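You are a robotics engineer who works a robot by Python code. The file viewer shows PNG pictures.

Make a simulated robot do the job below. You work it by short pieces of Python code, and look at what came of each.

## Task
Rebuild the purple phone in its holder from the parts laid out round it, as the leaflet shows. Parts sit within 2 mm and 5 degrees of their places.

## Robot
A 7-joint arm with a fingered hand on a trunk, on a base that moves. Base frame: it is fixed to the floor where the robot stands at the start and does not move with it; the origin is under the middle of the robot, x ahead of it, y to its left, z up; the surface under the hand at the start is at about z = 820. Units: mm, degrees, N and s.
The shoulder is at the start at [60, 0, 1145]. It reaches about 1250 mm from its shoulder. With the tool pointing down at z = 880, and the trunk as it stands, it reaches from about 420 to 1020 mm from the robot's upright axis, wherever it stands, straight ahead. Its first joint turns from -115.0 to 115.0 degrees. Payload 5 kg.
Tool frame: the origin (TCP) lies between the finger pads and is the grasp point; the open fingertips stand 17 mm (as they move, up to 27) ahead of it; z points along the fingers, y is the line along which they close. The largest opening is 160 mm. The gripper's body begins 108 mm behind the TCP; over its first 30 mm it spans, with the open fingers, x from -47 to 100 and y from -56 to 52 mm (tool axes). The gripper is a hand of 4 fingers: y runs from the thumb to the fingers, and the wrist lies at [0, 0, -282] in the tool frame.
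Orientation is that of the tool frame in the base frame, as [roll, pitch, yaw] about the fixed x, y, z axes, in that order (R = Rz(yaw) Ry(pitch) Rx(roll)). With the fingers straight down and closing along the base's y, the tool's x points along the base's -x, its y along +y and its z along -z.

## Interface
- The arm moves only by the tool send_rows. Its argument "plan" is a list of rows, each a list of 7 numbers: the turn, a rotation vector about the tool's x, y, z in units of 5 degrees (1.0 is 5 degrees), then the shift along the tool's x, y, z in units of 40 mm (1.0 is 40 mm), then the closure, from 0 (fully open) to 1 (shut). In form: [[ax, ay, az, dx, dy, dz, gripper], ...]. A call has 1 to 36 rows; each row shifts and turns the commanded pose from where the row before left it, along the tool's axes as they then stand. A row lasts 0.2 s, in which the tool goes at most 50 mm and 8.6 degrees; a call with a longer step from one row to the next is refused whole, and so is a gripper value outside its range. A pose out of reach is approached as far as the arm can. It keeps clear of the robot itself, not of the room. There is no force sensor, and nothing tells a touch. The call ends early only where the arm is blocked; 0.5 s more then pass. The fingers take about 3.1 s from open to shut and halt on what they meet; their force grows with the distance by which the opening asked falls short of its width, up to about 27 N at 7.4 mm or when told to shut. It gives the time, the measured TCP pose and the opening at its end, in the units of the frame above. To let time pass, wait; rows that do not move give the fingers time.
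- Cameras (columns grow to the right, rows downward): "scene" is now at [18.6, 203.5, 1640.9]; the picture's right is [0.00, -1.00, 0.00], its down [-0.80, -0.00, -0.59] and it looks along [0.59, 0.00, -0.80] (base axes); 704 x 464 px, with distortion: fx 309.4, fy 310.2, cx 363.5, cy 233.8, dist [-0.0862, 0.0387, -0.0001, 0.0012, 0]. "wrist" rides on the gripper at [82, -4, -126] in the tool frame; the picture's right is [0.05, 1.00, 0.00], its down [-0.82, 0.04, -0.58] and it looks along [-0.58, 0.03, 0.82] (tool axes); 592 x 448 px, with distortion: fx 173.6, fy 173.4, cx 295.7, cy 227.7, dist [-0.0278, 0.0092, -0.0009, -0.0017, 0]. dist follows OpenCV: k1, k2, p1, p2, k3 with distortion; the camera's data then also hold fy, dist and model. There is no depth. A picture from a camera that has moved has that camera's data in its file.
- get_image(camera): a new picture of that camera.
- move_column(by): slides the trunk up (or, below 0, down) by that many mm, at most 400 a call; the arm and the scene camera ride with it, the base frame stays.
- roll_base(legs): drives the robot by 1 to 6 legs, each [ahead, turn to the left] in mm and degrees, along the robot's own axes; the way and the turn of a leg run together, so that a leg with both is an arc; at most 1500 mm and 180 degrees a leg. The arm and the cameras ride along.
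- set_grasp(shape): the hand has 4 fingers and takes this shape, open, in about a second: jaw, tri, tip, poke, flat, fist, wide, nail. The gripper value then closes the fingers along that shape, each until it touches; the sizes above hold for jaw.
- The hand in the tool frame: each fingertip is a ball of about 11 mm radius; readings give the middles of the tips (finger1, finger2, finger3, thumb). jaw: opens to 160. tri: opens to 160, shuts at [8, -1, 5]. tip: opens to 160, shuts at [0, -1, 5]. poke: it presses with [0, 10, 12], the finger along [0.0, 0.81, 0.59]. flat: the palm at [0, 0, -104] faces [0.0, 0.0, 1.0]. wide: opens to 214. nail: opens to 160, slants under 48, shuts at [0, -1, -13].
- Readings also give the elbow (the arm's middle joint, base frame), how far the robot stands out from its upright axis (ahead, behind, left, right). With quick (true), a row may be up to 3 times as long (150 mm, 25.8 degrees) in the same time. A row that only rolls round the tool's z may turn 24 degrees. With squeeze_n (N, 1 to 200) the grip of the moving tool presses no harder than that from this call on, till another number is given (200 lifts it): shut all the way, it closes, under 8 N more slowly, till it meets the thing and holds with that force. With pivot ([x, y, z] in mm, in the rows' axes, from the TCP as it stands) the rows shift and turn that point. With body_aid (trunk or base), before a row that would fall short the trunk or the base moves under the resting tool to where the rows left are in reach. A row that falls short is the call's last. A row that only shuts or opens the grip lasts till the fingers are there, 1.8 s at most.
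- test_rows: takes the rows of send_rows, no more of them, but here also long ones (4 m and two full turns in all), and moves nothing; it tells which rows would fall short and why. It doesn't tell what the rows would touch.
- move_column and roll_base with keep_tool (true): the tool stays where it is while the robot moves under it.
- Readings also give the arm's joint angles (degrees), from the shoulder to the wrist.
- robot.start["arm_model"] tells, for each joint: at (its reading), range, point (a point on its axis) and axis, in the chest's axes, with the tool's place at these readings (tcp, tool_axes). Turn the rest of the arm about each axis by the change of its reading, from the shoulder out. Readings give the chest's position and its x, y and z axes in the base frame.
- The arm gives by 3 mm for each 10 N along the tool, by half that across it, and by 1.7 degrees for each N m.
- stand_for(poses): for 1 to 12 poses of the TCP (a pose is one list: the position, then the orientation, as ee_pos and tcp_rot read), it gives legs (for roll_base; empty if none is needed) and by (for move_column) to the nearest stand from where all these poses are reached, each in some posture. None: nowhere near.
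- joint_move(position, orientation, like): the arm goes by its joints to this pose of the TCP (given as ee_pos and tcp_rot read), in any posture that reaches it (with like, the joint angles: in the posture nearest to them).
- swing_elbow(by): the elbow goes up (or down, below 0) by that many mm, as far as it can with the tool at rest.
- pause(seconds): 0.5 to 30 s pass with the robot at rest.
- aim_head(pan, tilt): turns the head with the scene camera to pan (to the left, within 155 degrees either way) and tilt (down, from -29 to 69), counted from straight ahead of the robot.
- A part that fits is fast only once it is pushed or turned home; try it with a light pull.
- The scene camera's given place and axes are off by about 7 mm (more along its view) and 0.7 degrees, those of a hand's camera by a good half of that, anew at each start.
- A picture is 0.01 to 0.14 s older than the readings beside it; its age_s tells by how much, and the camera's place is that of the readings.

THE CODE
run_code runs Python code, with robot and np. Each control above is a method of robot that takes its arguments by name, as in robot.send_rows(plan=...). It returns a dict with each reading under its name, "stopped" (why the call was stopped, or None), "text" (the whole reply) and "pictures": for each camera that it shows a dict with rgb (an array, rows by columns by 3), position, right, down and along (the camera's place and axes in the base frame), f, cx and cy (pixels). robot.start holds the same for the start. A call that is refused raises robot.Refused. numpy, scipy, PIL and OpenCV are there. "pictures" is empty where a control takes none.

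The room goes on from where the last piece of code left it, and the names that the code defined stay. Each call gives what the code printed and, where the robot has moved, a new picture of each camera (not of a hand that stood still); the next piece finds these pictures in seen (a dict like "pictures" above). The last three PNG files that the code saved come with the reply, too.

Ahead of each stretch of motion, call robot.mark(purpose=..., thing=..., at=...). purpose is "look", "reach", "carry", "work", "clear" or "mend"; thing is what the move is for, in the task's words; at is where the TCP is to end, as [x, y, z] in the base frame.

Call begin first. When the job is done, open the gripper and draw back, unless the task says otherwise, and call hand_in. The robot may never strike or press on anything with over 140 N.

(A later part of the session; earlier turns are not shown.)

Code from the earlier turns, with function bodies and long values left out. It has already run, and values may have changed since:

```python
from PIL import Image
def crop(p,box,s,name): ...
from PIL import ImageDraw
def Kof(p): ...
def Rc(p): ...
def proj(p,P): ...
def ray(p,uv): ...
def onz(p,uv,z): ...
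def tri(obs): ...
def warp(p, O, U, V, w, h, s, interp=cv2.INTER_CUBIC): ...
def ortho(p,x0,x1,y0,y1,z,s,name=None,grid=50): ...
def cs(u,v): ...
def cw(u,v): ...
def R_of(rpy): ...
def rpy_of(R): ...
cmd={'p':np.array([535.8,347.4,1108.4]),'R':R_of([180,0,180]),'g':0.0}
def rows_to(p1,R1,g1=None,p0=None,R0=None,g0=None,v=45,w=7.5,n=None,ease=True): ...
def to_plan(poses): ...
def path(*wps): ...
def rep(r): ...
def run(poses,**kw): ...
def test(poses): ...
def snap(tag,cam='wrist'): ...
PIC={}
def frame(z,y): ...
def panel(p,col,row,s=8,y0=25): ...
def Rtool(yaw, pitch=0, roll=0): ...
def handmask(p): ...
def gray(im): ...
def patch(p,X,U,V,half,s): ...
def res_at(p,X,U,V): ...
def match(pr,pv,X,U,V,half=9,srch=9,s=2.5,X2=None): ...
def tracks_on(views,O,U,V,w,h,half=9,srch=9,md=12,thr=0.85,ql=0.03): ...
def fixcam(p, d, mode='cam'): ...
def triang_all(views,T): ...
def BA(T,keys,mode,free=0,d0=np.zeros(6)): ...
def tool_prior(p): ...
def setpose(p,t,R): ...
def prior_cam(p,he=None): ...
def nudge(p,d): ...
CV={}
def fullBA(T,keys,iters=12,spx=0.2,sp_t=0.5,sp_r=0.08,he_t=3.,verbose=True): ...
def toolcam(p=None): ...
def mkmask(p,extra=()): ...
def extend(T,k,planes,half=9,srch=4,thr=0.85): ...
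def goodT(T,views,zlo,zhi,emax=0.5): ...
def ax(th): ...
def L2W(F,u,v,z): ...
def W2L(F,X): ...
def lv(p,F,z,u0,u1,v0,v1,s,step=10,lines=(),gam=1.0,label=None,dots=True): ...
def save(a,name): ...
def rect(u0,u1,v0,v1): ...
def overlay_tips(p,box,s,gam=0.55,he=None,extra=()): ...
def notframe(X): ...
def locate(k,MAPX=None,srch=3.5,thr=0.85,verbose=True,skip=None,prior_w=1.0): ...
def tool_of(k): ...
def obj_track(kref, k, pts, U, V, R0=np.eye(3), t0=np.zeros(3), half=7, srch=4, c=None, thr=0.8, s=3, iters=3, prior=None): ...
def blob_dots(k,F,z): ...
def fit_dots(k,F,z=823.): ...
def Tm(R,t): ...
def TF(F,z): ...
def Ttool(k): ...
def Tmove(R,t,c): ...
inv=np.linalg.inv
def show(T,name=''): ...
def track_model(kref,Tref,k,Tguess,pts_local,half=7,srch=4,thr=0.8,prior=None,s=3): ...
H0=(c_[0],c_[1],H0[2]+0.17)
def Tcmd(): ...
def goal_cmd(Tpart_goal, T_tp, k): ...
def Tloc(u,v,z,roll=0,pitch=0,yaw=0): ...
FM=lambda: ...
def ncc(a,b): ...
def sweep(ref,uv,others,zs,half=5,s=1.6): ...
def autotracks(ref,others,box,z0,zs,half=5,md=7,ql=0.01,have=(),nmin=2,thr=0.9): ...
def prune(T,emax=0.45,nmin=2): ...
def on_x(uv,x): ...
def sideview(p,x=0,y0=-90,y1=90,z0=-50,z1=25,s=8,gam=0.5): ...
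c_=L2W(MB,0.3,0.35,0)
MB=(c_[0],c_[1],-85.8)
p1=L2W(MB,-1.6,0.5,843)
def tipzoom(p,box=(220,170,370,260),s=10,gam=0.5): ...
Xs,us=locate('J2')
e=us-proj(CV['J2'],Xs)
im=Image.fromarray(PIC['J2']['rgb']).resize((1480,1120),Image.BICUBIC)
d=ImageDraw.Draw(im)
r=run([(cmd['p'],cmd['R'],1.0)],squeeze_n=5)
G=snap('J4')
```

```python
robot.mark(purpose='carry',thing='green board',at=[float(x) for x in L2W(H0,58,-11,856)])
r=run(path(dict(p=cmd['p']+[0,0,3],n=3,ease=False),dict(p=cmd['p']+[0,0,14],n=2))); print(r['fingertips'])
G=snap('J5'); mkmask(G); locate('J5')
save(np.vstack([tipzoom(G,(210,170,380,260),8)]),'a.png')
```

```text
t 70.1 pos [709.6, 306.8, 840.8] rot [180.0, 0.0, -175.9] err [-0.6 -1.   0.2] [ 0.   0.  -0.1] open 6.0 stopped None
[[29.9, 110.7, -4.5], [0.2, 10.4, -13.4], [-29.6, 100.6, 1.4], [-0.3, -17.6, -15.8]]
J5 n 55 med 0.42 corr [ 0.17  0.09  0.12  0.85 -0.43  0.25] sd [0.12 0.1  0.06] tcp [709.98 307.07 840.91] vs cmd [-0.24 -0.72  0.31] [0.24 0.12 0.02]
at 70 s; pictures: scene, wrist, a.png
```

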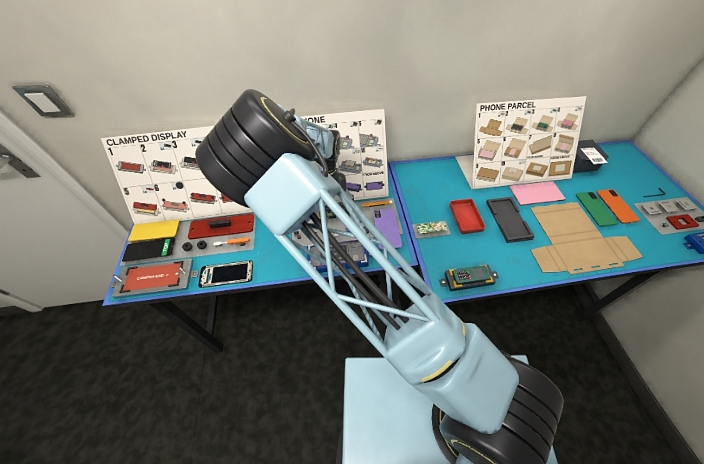

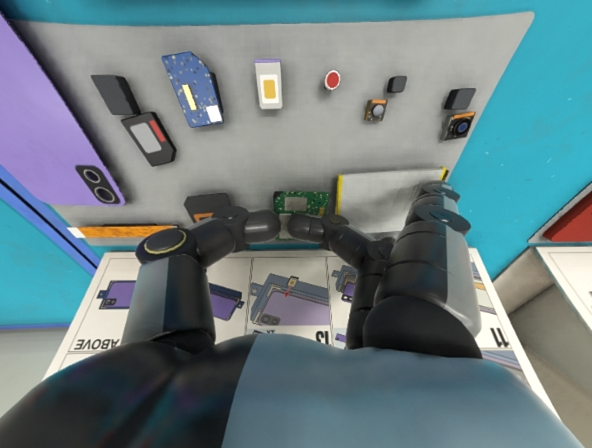

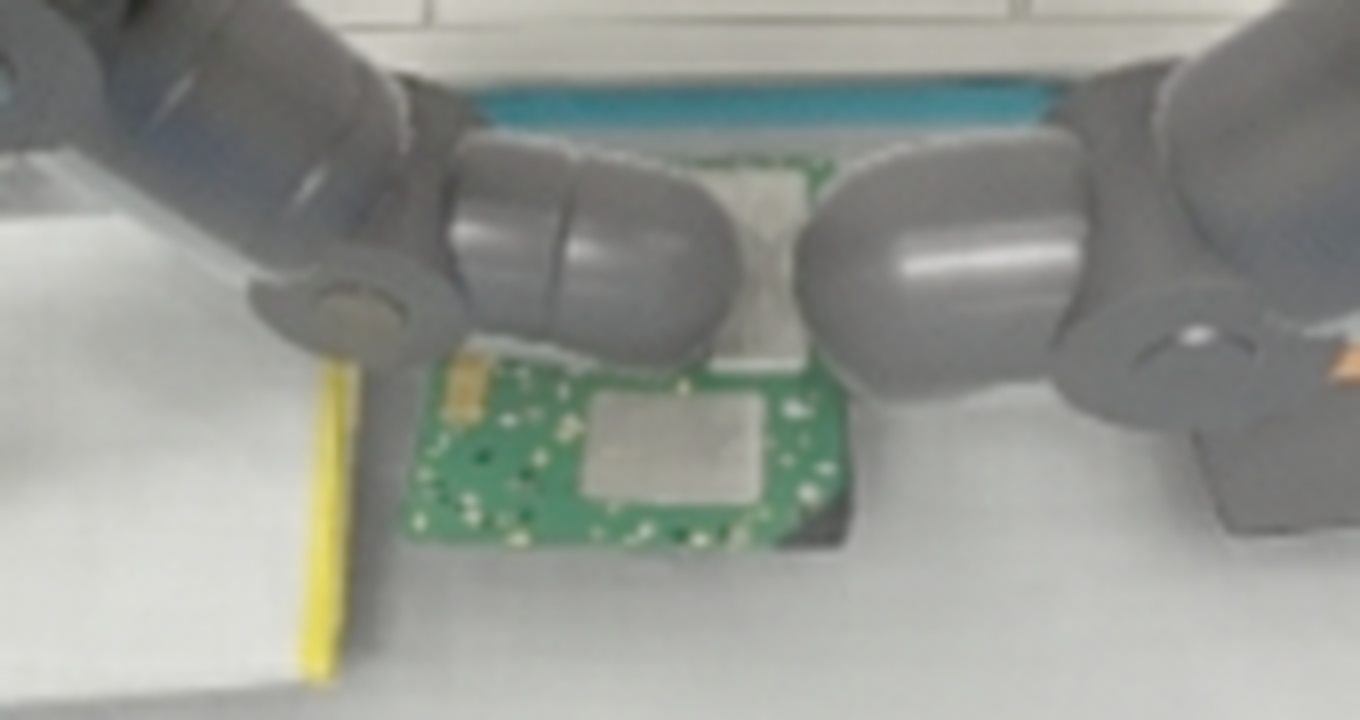

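```python
G=snap('J6'); mkmask(G); locate('J6')
save(np.vstack([tipzoom(G,(210,170,380,260),8)]),'a.png')
# board model from view J2
TMB=TF(MB,829.3)
BP=[(u,v,1.0) for u,v in [(-15,-18),(-8,-19),(-16,-8),(-9,-10),(16,-12),(13,-20),(-2,-20)]]+[(u,v,2.4) for u,v in [(-3,-19),(14,-19),(14,-8),(-3,-8)]]
for guess in (Tloc(-10,0,5,0,-15,0),Tloc(-10,0,8,0,-10,0)):
    try:
        T=track_model('J2',TMB,'J6',TMB@guess,BP,half=4,srch=6,thr=0.6); show(inv(TMB)@T,'board')
    except Exception as ex: print(ex)
save(np.hstack([lv('J2',MB,830.3,-55,45,-40,40,7,step=5),lv('J6',MB,830.3,-55,45,-40,40,7,step=5)]),'b.png')
```

```text
J6 n 55 med 0.4 corr [ 0.17  0.09  0.12  0.85 -0.44  0.25] sd [0.12 0.11 0.06] tcp [709.97 307.07 840.91] vs cmd [-0.24 -0.72  0.31] [0.25 0.12 0.01]
J6 n 11 rms 0.15 rot [-4.03  1.33  0.25] t [-0.27 10.76 11.31] sd [1.02 1.2  0.5  0.29 0.07 0.57]
board [-10.69   0.47  10.9 ] [-1.63 -3.91  0.3 ]
J6 n 11 rms 0.15 rot [-4.02  1.33  0.25] t [-0.26 10.76 11.31] sd [1.02 1.2  0.5  0.29 0.07 0.57]
board [-10.69   0.48  10.89] [-1.63 -3.91  0.3 ]
at 70 s; pictures: a.png, b.png
```

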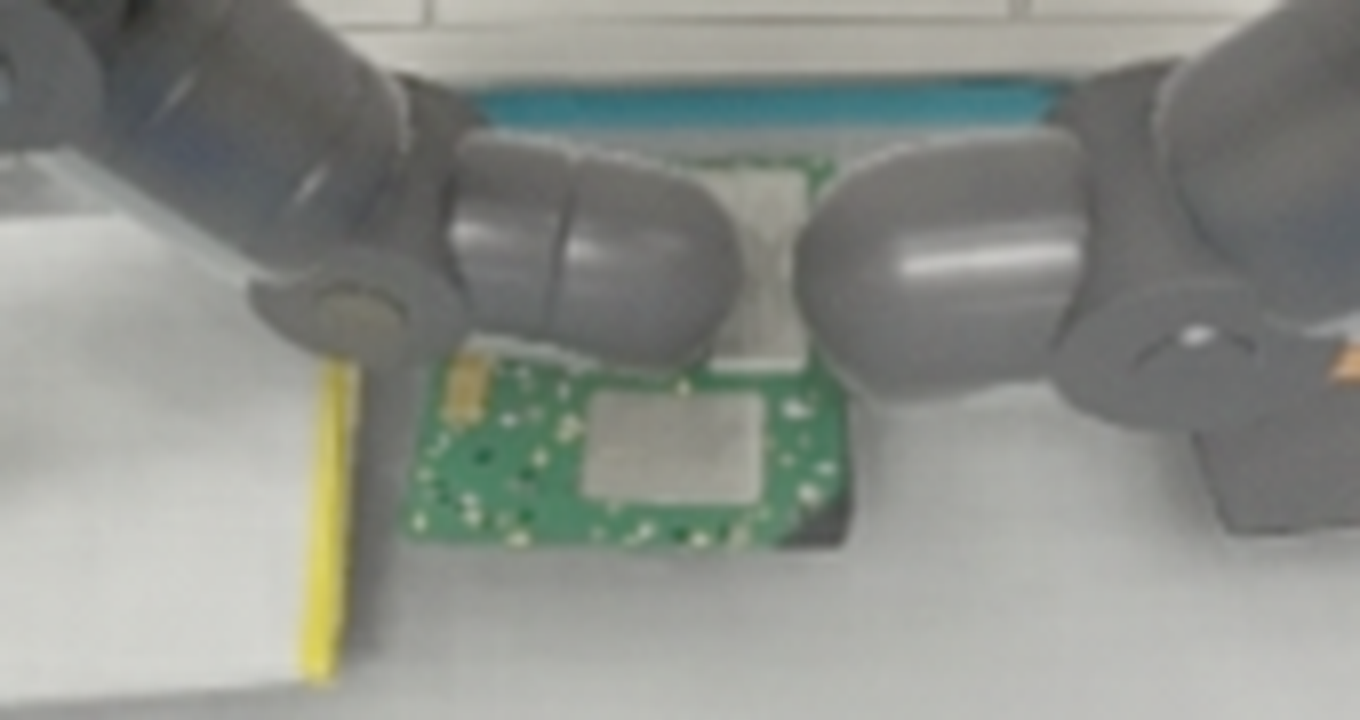

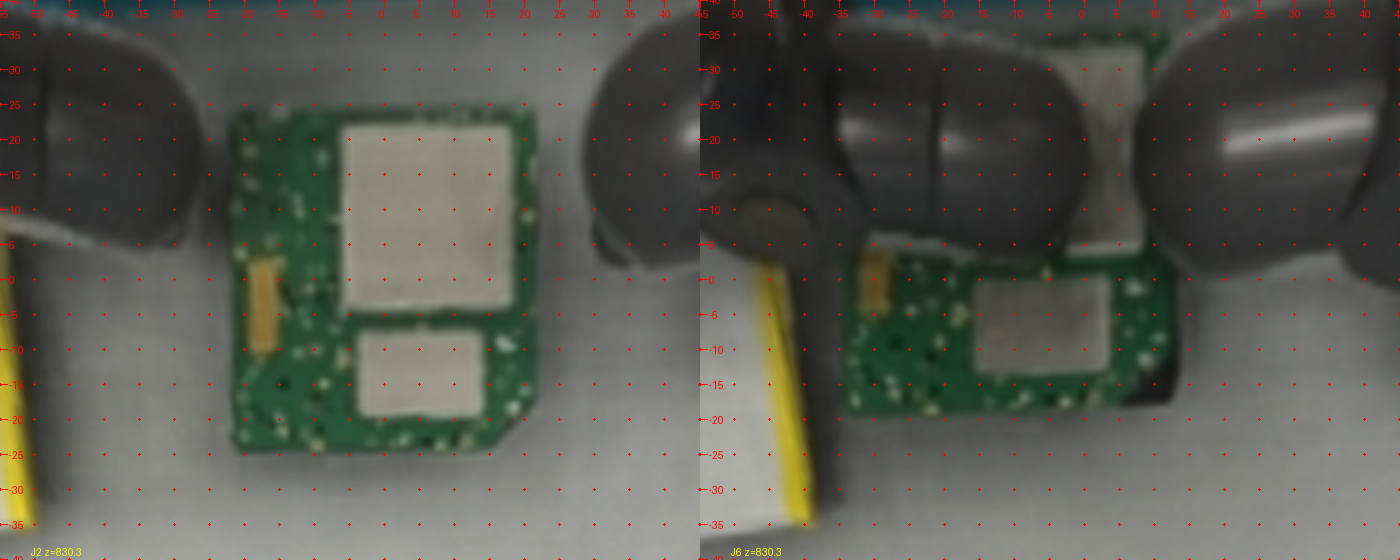

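```python
T_tb=inv(Ttool('J6'))@T; show(T_tb,'in tool')
r=run(path(dict(p=cmd['p']+[0,0,22],n=3))); print(r['fingertips'])
G=snap('J7'); mkmask(G); locate('J7')
T=track_model('J2',TMB,'J7',Ttool('J7')@T_tb,BP,half=4,srch=4,thr=0.6); show(inv(Ttool('J7'))@T,'in tool')
save(np.vstack([tipzoom(G,(210,170,380,260),8)]),'a.png')
```

```text
in tool [-0.57  9.99  0.77] [178.47   4.16 -90.28]
t 72.1 pos [709.4, 308.4, 861.8] rot [-179.9, 0.1, -175.9] err [-0.8  0.6 -0.8] [-0.1 -0.1 -0.1] open 0.2 stopped None
[[29.5, 107.3, -0.8], [-0.4, 6.7, -12.0], [-29.8, 106.9, -1.4], [0.4, -11.4, -14.1]]
J7 n 57 med 0.3 corr [ 0.09  0.09  0.06  0.72 -0.83  0.51] sd [0.13 0.1  0.07] tcp [709.42 308.16 862.67] vs cmd [-0.79  0.37  0.07] [ 0.06 -0.02 -0.03]
J7 n 6 rms 0.44 rot [-15.4   -2.15   4.11] t [-5.06 14.15 39.77] sd [3.59 2.32 1.82 0.76 0.21 1.45]
in tool [ 3.46 13.32 -6.54] [-179.56   15.6   -94.11]
at 72 s; pictures: scene, wrist, a.png
```

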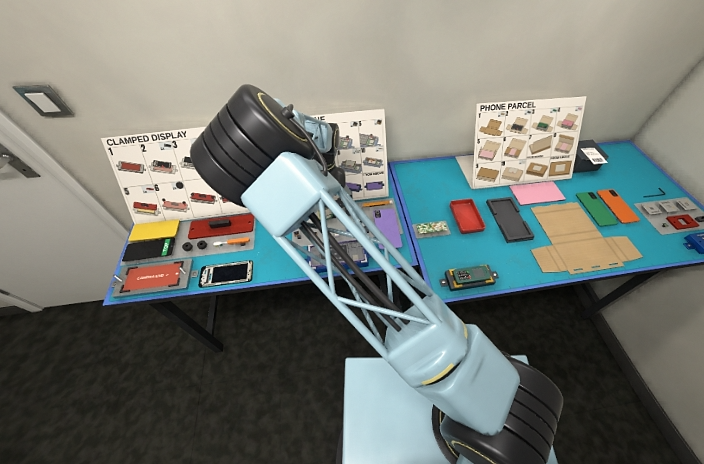

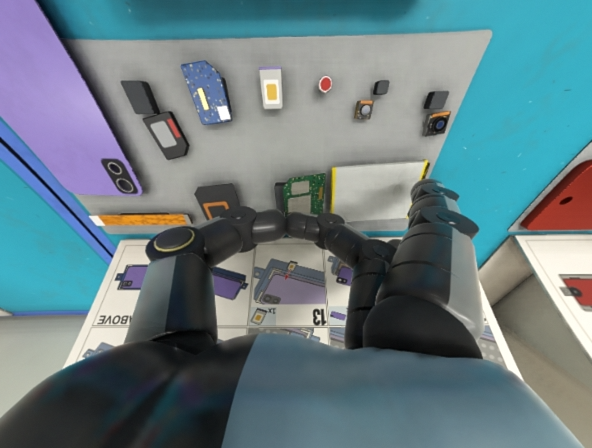

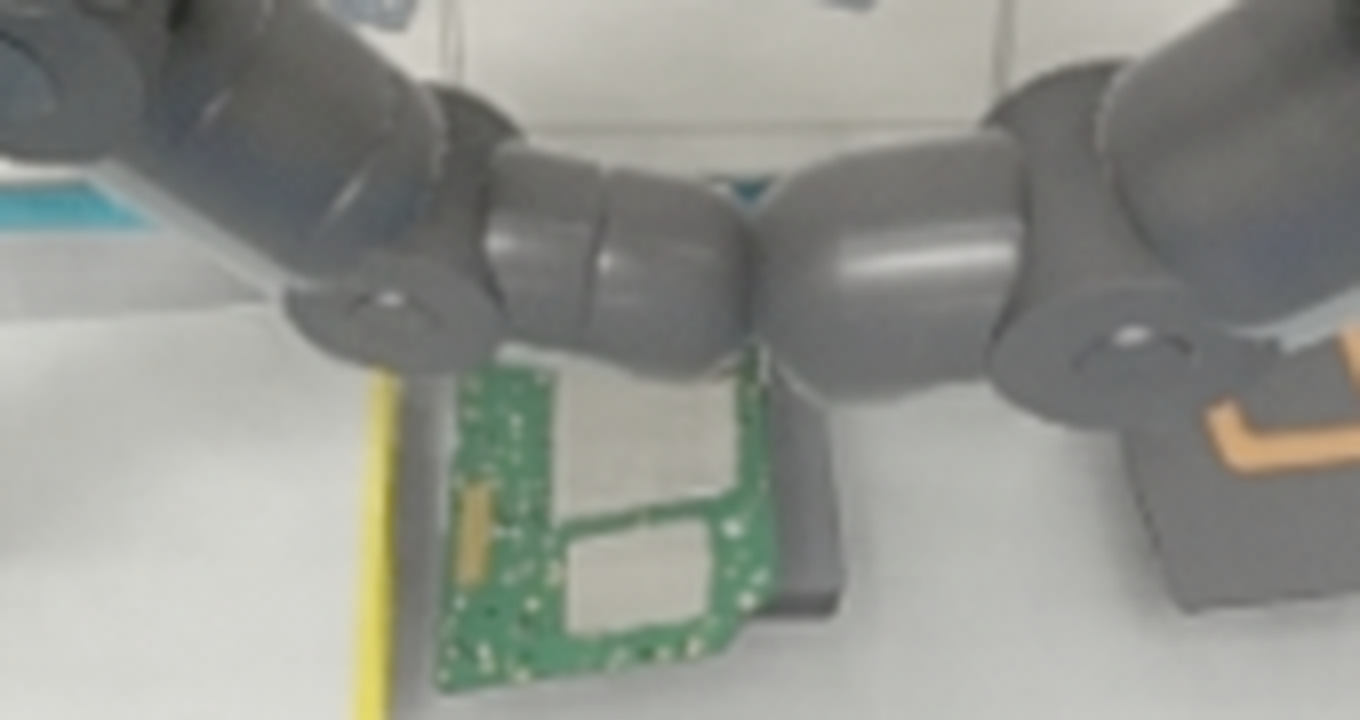

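```python
BP2=BP+[(-5,-4,2.4),(18,-4,2.4),(-17,-9,2.2),(-17,1,2.2),(-18,10,1),(-19,-22,1),(18,-17,1)]
for guess in (Tloc(-13,1,-1,0,-20,3),Tloc(-14,3,-1,0,-24,8)):
    T=track_model('J2',TMB,'J7',TMB@guess,BP2,half=4,srch=5,thr=0.6); show(inv(TMB)@T,'board')
TB7=T
for q in [(-21.6,-24.6,0),(-21.6,24.6,0),(21.6,24.6,0),(21.6,-17,0)]: print(q,np.round((inv(TMB)@T@np.r_[q,1])[:3]+[0,0,829.3],1))
save(np.hstack([lv('J7',MB,829.3,-65,35,-45,45,7,step=5,gam=.7),lv('J7',MB,834.3,-150,-40,-50,40,7,step=5)]),'a.png')
save(np.hstack([lv('J1b',MB,834.3,-150,-40,-50,40,7,step=5),lv('H6',MB,834.3,-150,-40,-50,40,7,step=5)]),'b.png')
```

```text
J7 n 16 rms 0.2 rot [-20.45   0.05   3.26] t [-2.18 15.72 -1.12] sd [0.84 0.82 0.39 0.37 0.12 0.9 ]
board [-16.    -0.94  -0.68] [ -2.23 -20.33   3.7 ]
J7 n 16 rms 0.2 rot [-20.47  -0.03   3.26] t [-2.2  15.71 -1.07] sd [0.84 0.82 0.39 0.37 0.12 0.9 ]
board [-16.    -0.96  -0.61] [ -2.15 -20.36   3.68]
(-21.6, -24.6, 0) [-34.9 -26.8 822. ]
(-21.6, 24.6, 0) [-37.5  22.3 820.3]
(21.6, 24.6, 0) [  3.   24.9 835.3]
(21.6, -17, 0) [  5.1 -16.6 836.8]
at 72 s; pictures: a.png, b.png
```

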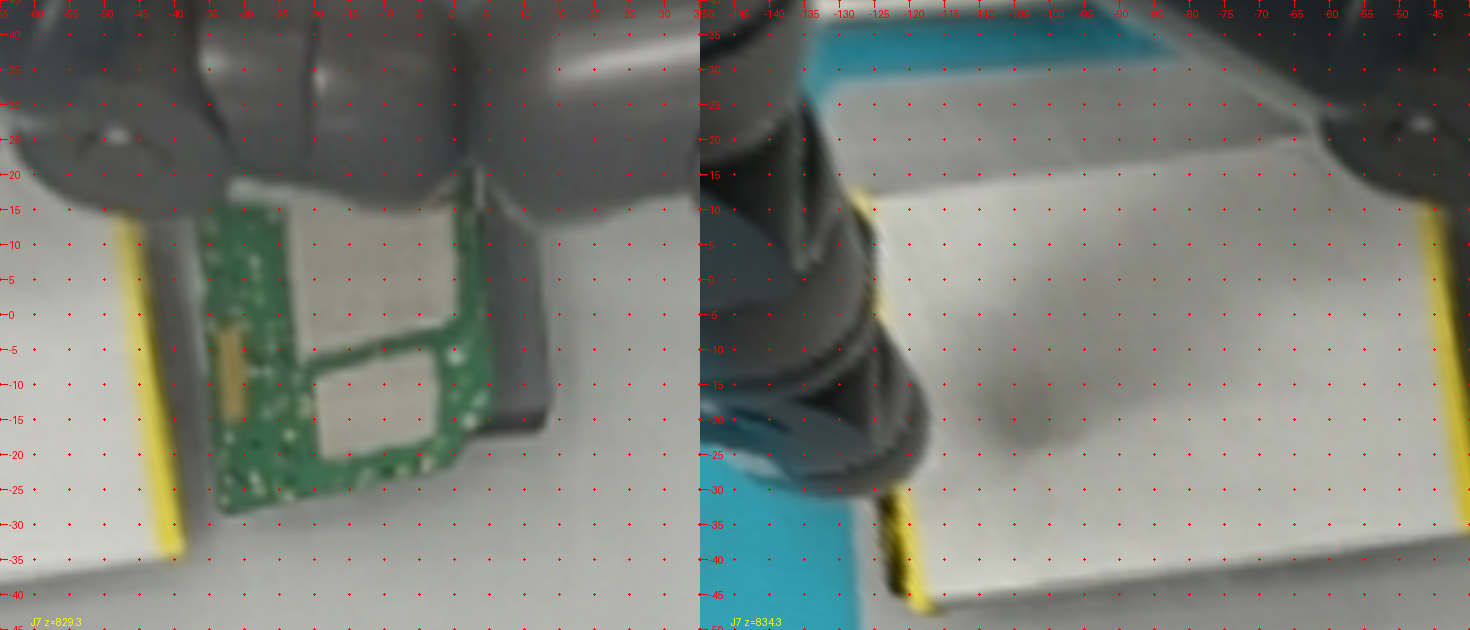

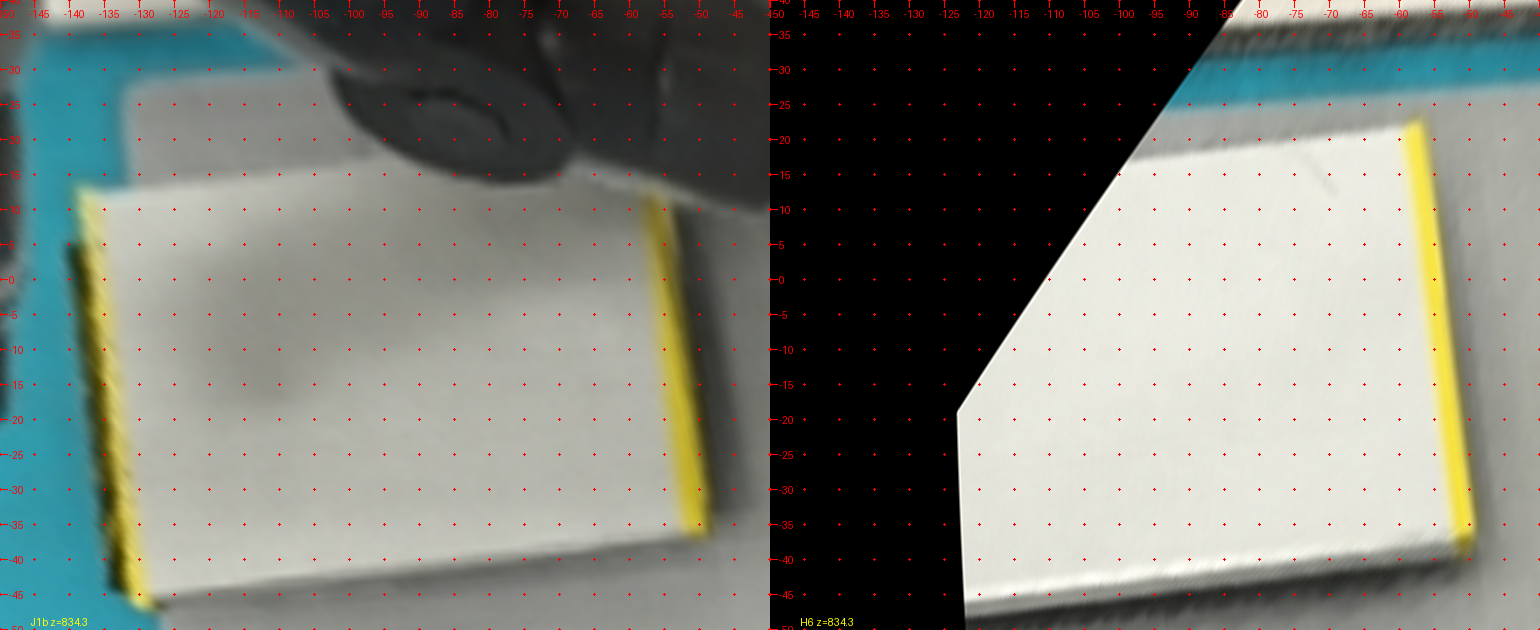

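```python
Rm=Rtool(MB[2]+90,0,2.0)
robot.mark(purpose='mend',thing='green board',at=[float(x) for x in L2W(MB,9.5,3,832)])
r=run(path(dict(p=L2W(MB,-10,3,848),R=Rm,g=0.92,n=3),dict(n=2))); print(r['fingertips'])
r=run(path(dict(p=L2W(MB,-10,3,840),n=1),dict(p=L2W(MB,-10,3,830.8),n=4))); print(r['fingertips'])
G=snap('K1'); mkmask(G); locate('K1')
T=track_model('J2',TMB,'K1',TMB@Tloc(-16,0,0,0,0,3.7),BP,half=4,srch=5,thr=0.6); show(inv(TMB)@T,'board')
save(tipzoom(G,(210,170,380,260),8),'a.png')
```

```text
t 73.6 pos [711.8, 315.3, 848.2] rot [178.1, 0.1, -175.9] err [-0.6 -1.3  0.2] [-0.1 -0.1 -0.1] open 11.5 stopped None
[[30.2, 125.2, -14.8], [0.8, 17.7, -11.8], [-30.1, 124.1, -14.4], [-0.7, -19.2, -14.3]]
t 75.1 pos [712.2, 316.0, 831.5] rot [178.1, 0.1, -175.9] err [-0.2 -0.6  0.7] [-0.1 -0.1 -0.1] open 11.6 stopped None
[[30.2, 125.2, -14.8], [0.8, 17.7, -11.8], [-30.1, 124.1, -14.4], [-0.7, -19.2, -14.3]]
K1 n 49 med 0.34 corr [-0.    0.12  0.06  0.71  0.28  0.18] sd [0.11 0.09 0.07] tcp [712.14 316.56 831.93] vs cmd [-0.23 -0.02  1.13] [-0.08  0.04 -0.01]
K1 n 11 rms 0.12 rot [-4.64 -0.14  2.43] t [-1.56 16.91 -0.33] sd [0.97 1.23 0.43 0.27 0.07 0.55]
board [-17.48  -0.34  -0.41] [-0.3  -4.63  2.45]
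at 75 s; pictures: scene, wrist, a.png
```

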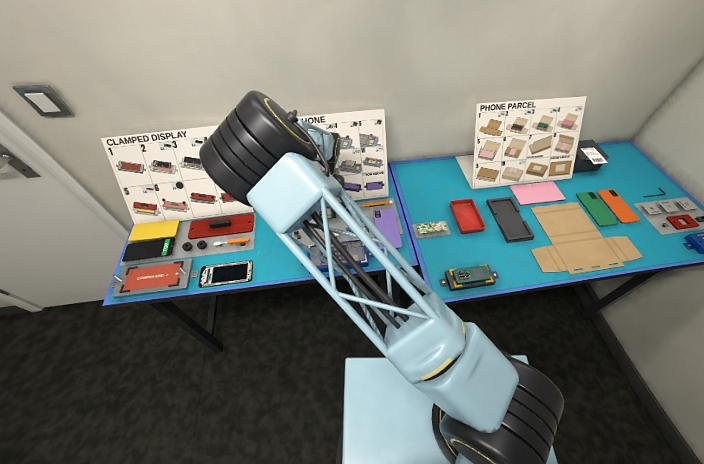

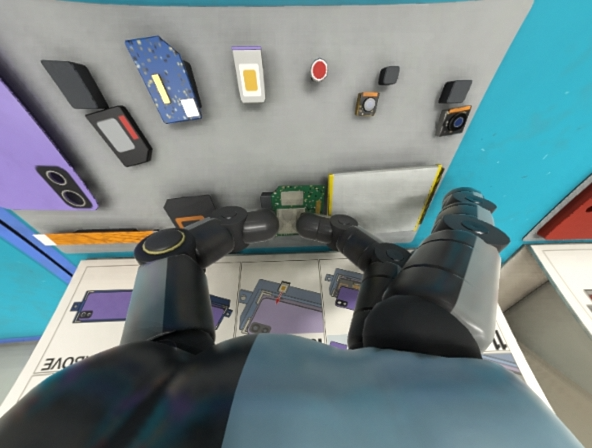

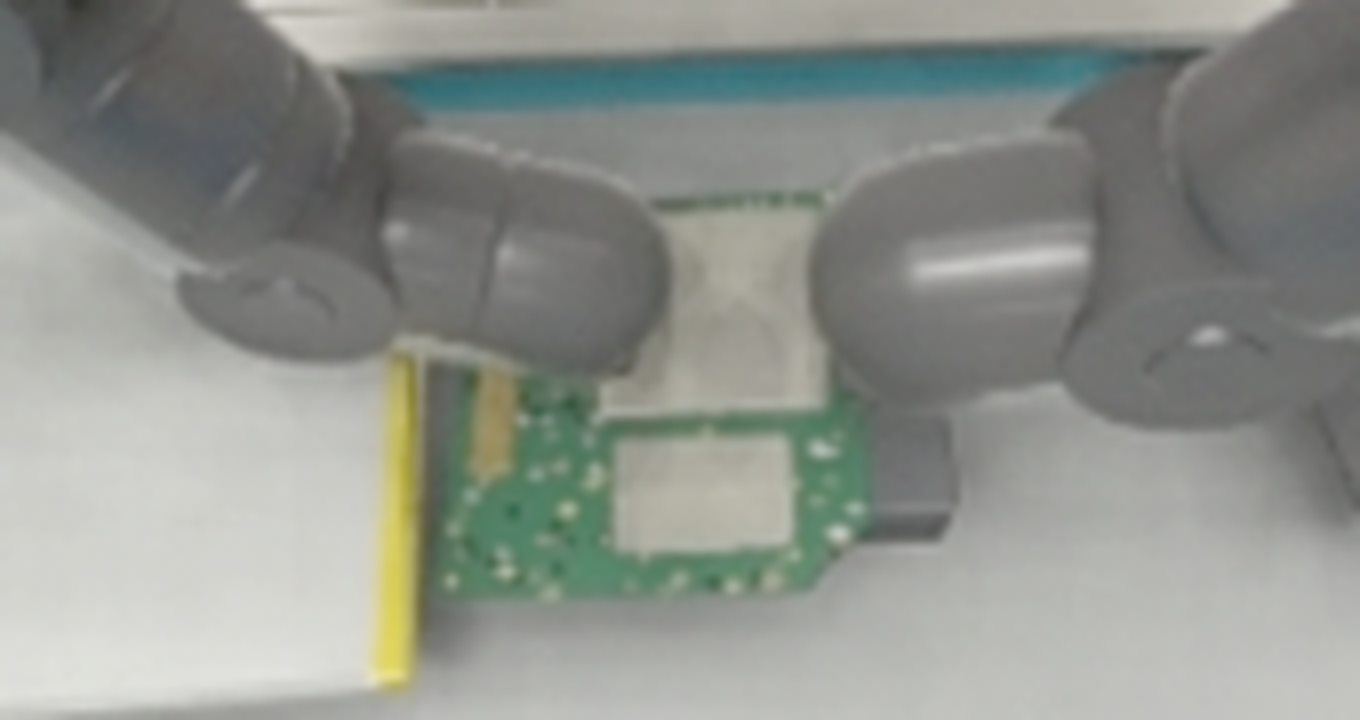

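```python
r=run(path(dict(p=L2W(MB,11,3,830.8),n=4)))
G=snap('K2'); mkmask(G); locate('K2')
save(tipzoom(G,(210,170,380,260),8),'a.png')
save(lv('K2',MB,830.3,-60,60,-40,40,9,step=5),'b.png')
```

```text
t 76.4 pos [712.7, 296.6, 830.7] rot [178.1, 0.1, -175.9] err [-1.2  1.  -0.1] [-0.1 -0.1 -0.1] open 11.6 stopped None
K2 n 50 med 0.39 corr [ 0.03  0.06  0.02  0.4  -0.21  0.35] sd [0.11 0.09 0.07] tcp [712.9  296.32 831.59] vs cmd [-1.01  0.69  0.79] [-0.01  0.02 -0.01]
at 76 s; pictures: scene, wrist, a.png, b.png
```

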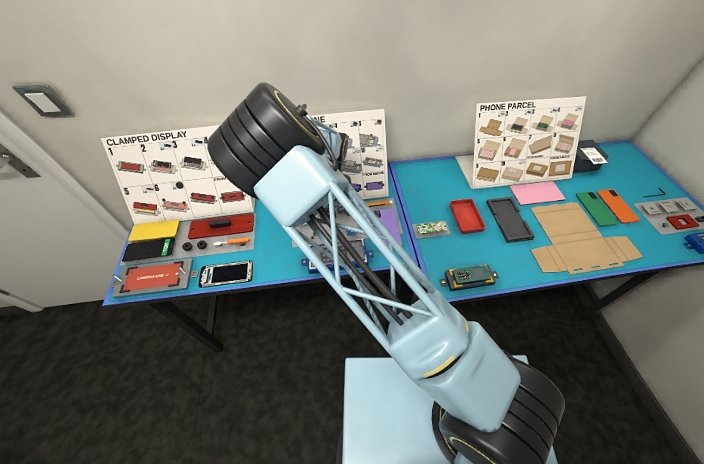

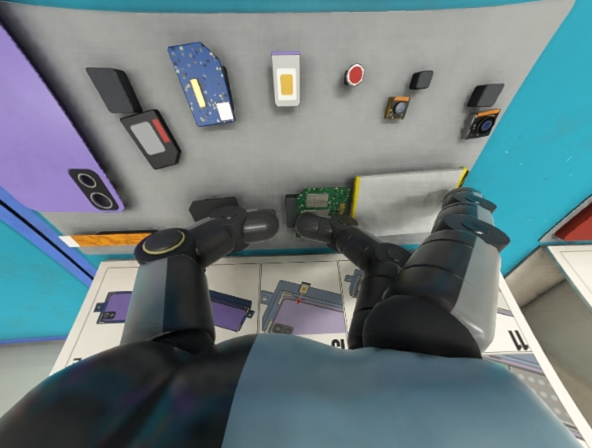

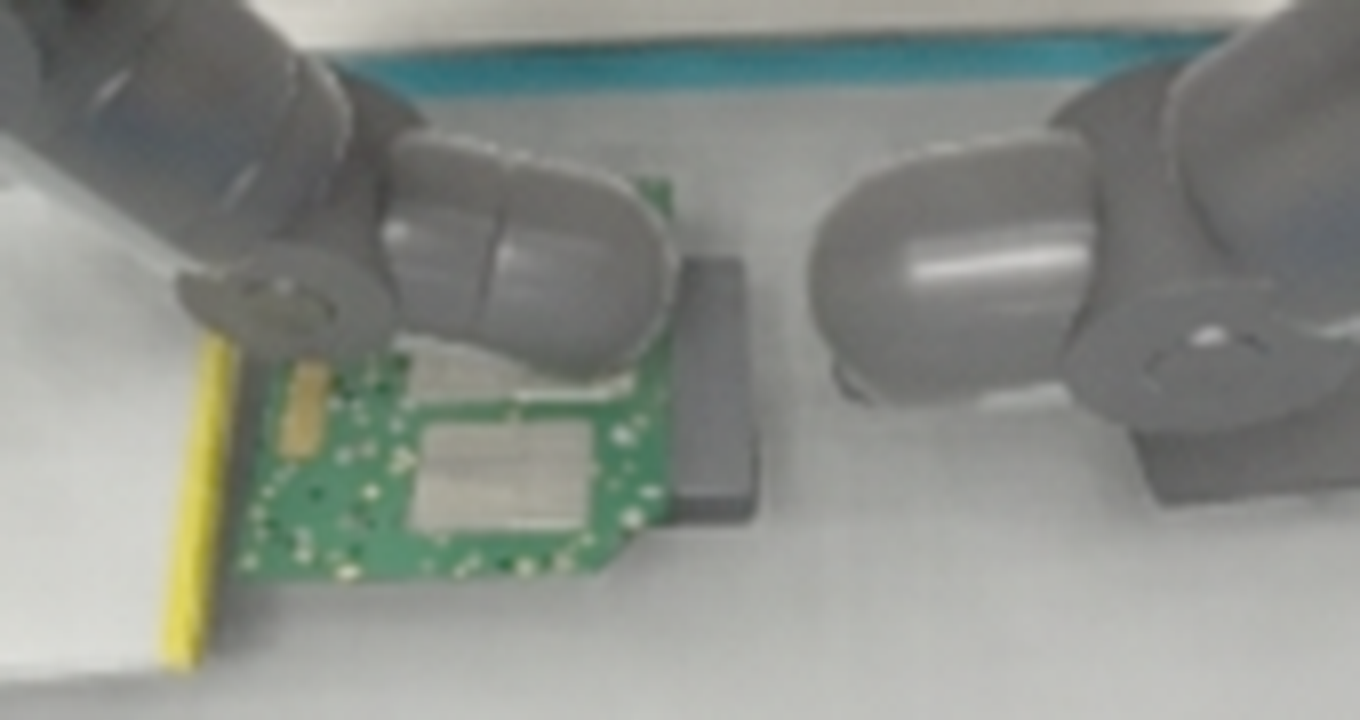

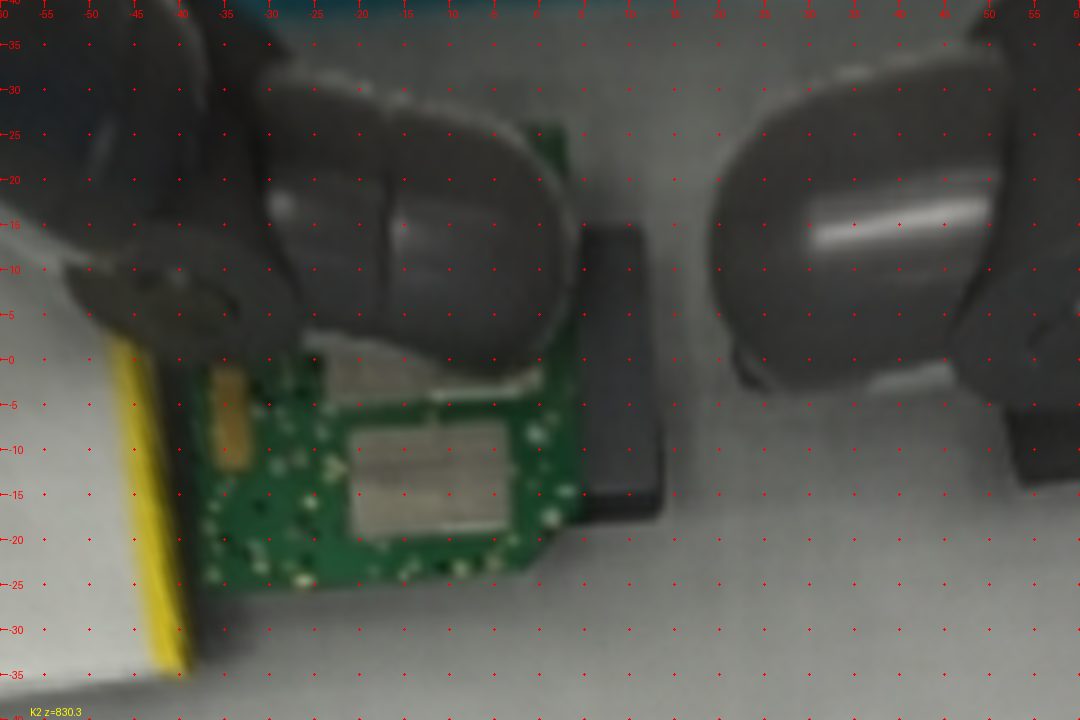

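```python
Rm=Rtool(MB[2]+90+2,-3,-1.5)
robot.mark(purpose='mend',thing='green board',at=[float(x) for x in L2W(MB,4,4,830.3)])
r=run(path(dict(p=L2W(MB,9,3,840),n=2),dict(p=L2W(MB,-17,3.5,840),R=Rm,n=2),dict(p=L2W(MB,-17.5,3.5,829.7),n=4)))
G=snap('K3'); mkmask(G); locate('K3')
r=run(path(dict(p=L2W(MB,7.5,4,829.7),n=5)))
G=snap('K4'); mkmask(G); locate('K4')
save(np.vstack([lv('K3',MB,830.3,-60,60,-35,35,9,step=5),lv('K4',MB,830.3,-60,60,-35,35,9,step=5)]),'b.png')
```

```text
t 78.4 pos [711.7, 323.5, 830.2] rot [-178.7, -3.0, -174.0] err [-0.6 -0.6  0.5] [ 0.2  0.  -0.2] open 12.1 stopped None
K3 n 51 med 0.49 corr [ 0.06  0.02  0.09  0.05 -0.38  0.87] sd [0.11 0.1  0.08] tcp [711.23 324.23 831.38] vs cmd [-1.1   0.14  1.68] [ 0.28  0.02 -0.13]
t 80.2 pos [712.6, 300.1, 830.8] rot [-178.7, -3.0, -174.0] err [-2.1  0.9  1.1] [ 0.2  0.  -0.2] open 12.7 stopped None
K4 n 52 med 0.39 corr [ 0.01  0.04 -0.    0.89 -0.19 -0.36] sd [0.11 0.08 0.06] tcp [714.21 299.83 831.49] vs cmd [-0.45  0.64  1.79] [ 0.29  0.02 -0.18]
at 80 s; pictures: scene, wrist, b.png
```

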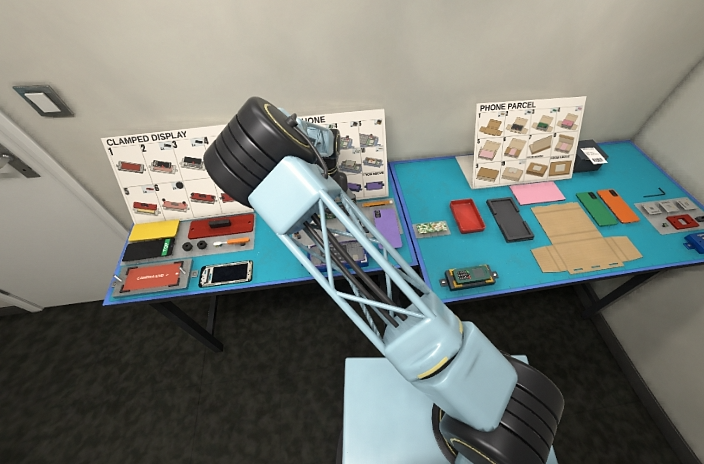

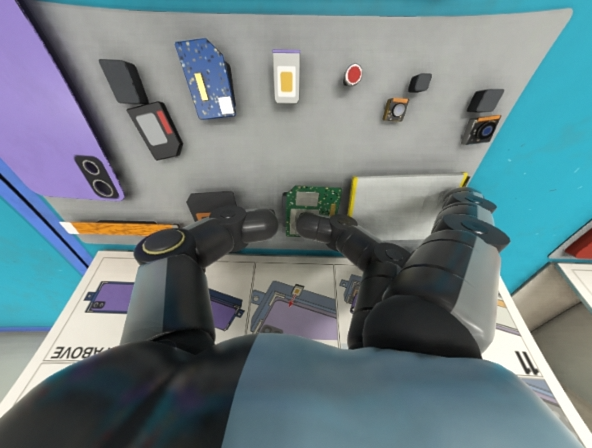

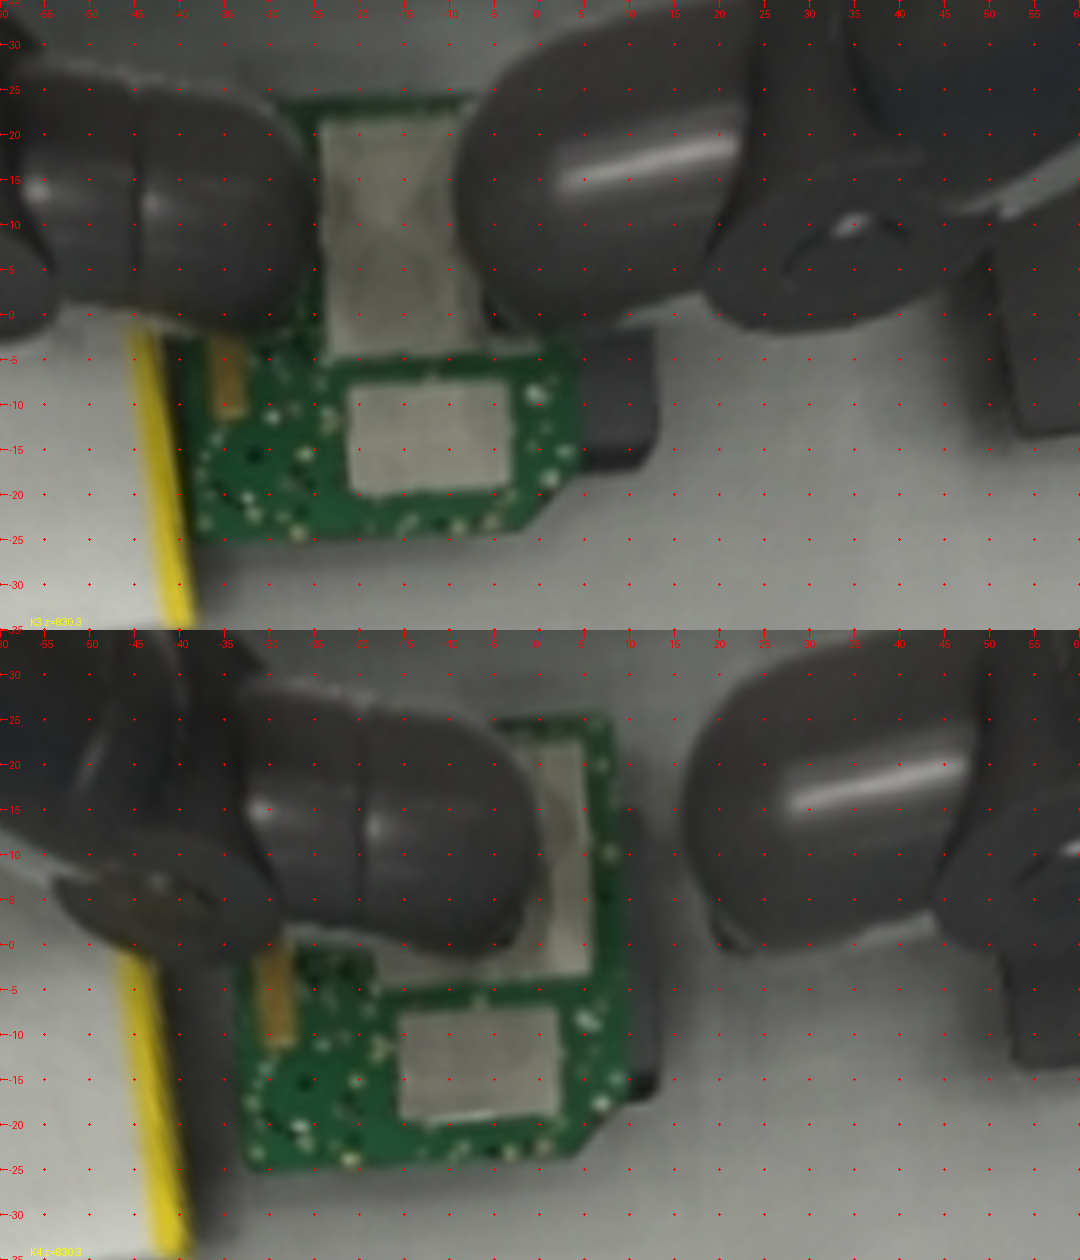

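```python
Rm=Rtool(MB[2]+90+6,0,5)
FB=(*L2W(MB,-42,-7,0)[:2],MB[2]+6.5)
robot.mark(purpose='mend',thing='battery',at=[float(x) for x in L2W(FB,-44,0,834.4)])
r=run(path(dict(p=cmd['p']+[0,0,9],n=2),dict(p=L2W(FB,-21,0,844),R=Rm,g=0.73,n=4),dict(p=L2W(FB,-22,0,834.6),n=2))); print(r['fingertips'])
G=snap('K5'); mkmask(G); locate('K5')
save(lv('K5',MB,832,-130,30,-50,40,8,step=5),'b.png')
```

```text
t 82.5 pos [694.7, 368.6, 834.5] rot [175.1, -0.1, -170.0] err [-1.3 -0.8 -0.1] [-0.1  0.1 -0.2] open 41.0 stopped None
[[30.2, 125.2, -14.8], [-0.3, 31.6, -12.0], [-30.1, 124.1, -14.4], [0.8, -34.0, -13.9]]
K5 n 55 med 0.35 corr [0.02 0.03 0.06 0.27 0.36 0.69] sd [0.09 0.08 0.06] tcp [695.28 368.9  835.23] vs cmd [-0.7  -0.47  0.63] [-0.04  0.12 -0.14]
at 82 s; pictures: scene, wrist, b.png
```

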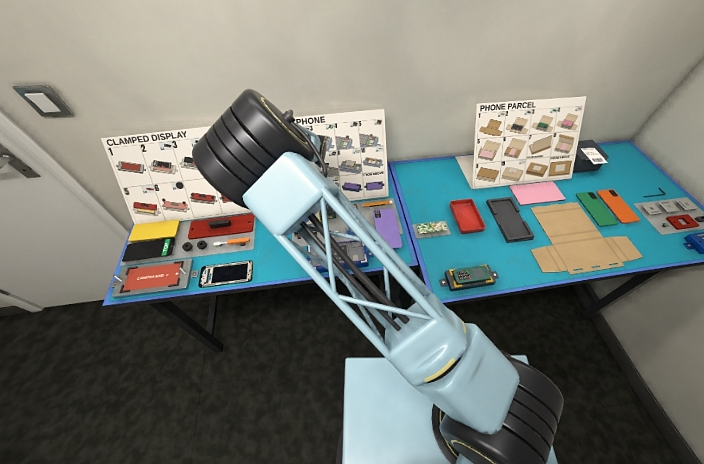

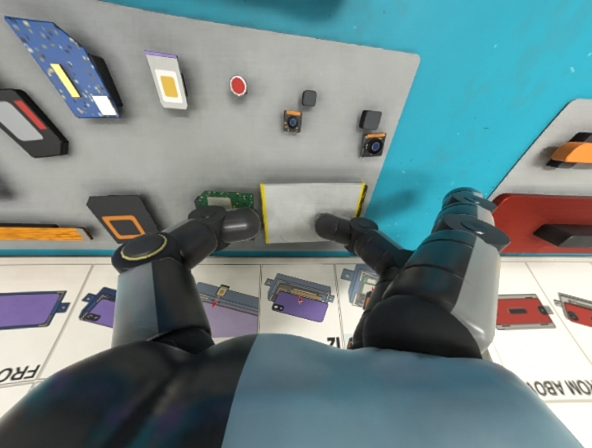

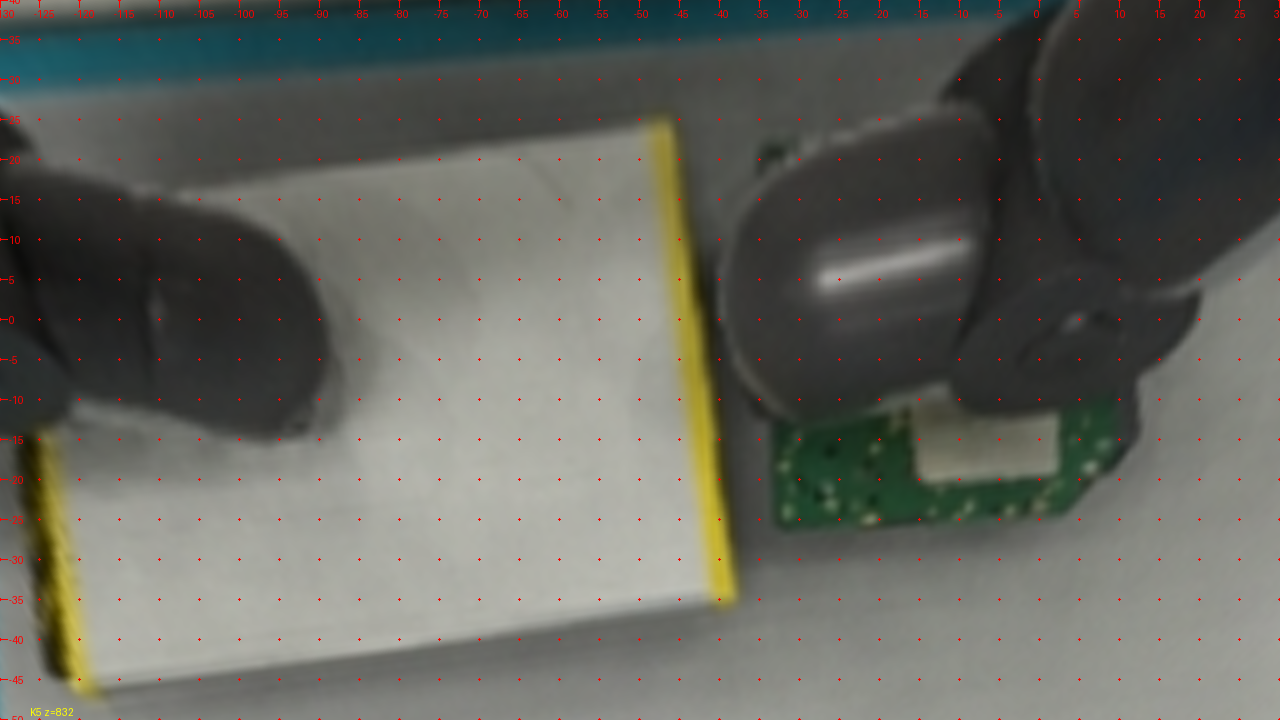

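```python
r=run(path(dict(p=L2W(FB,-45,0,834.6),n=4)))
G=snap('K6'); mkmask(G); locate('K6')
Rm=Rtool(MB[2]+90+2,0,1.5)
robot.mark(purpose='reach',thing='green board',at=[float(x) for x in L2W(MB,-1.3,1,826.3)])
r=run(path(dict(p=L2W(FB,-42,0,843),n=2),dict(p=L2W(MB,-11.8,1,841),R=Rm,g=0.705,n=3),dict(p=L2W(MB,-11.8,1,835),n=1))); print(r['fingertips'])
G=snap('K7'); mkmask(G); locate('K7')
save(np.vstack([lv('K6',MB,832,-130,30,-50,40,7,step=5),lv('K7',MB,830.3,-80,80,-45,40,7,step=5)]),'b.png')
```

```text
t 83.9 pos [691.1, 391.8, 834.3] rot [175.1, -0.1, -170.0] err [-0.6 -0.2 -0.3] [-0.1  0.1 -0.2] open 42.0 stopped None
K6 n 50 med 0.23 corr [-0.04  0.06  0.05 -0.1  -0.13  1.16] sd [0.09 0.09 0.06] tcp [690.68 392.08 835.37] vs cmd [-1.03  0.11  0.77] [-0.07  0.18 -0.12]
t 85.6 pos [709.4, 318.1, 835.1] rot [178.5, 0.0, -174.1] err [-0.8 -0.1  0.1] [ 0.   0.  -0.3] open 47.6 stopped None
[[30.2, 125.2, -14.8], [0.0, 33.4, -12.7], [-30.1, 124.1, -14.4], [0.0, -35.7, -13.4]]
K7 n 54 med 0.29 corr [ 0.03  0.18  0.11 -0.38  0.34  0.47] sd [0.1  0.09 0.05] tcp [709.67 318.67 835.56] vs cmd [-0.58  0.45  0.56] [ 0.05  0.16 -0.2 ]
at 86 s; pictures: scene, wrist, b.png
```

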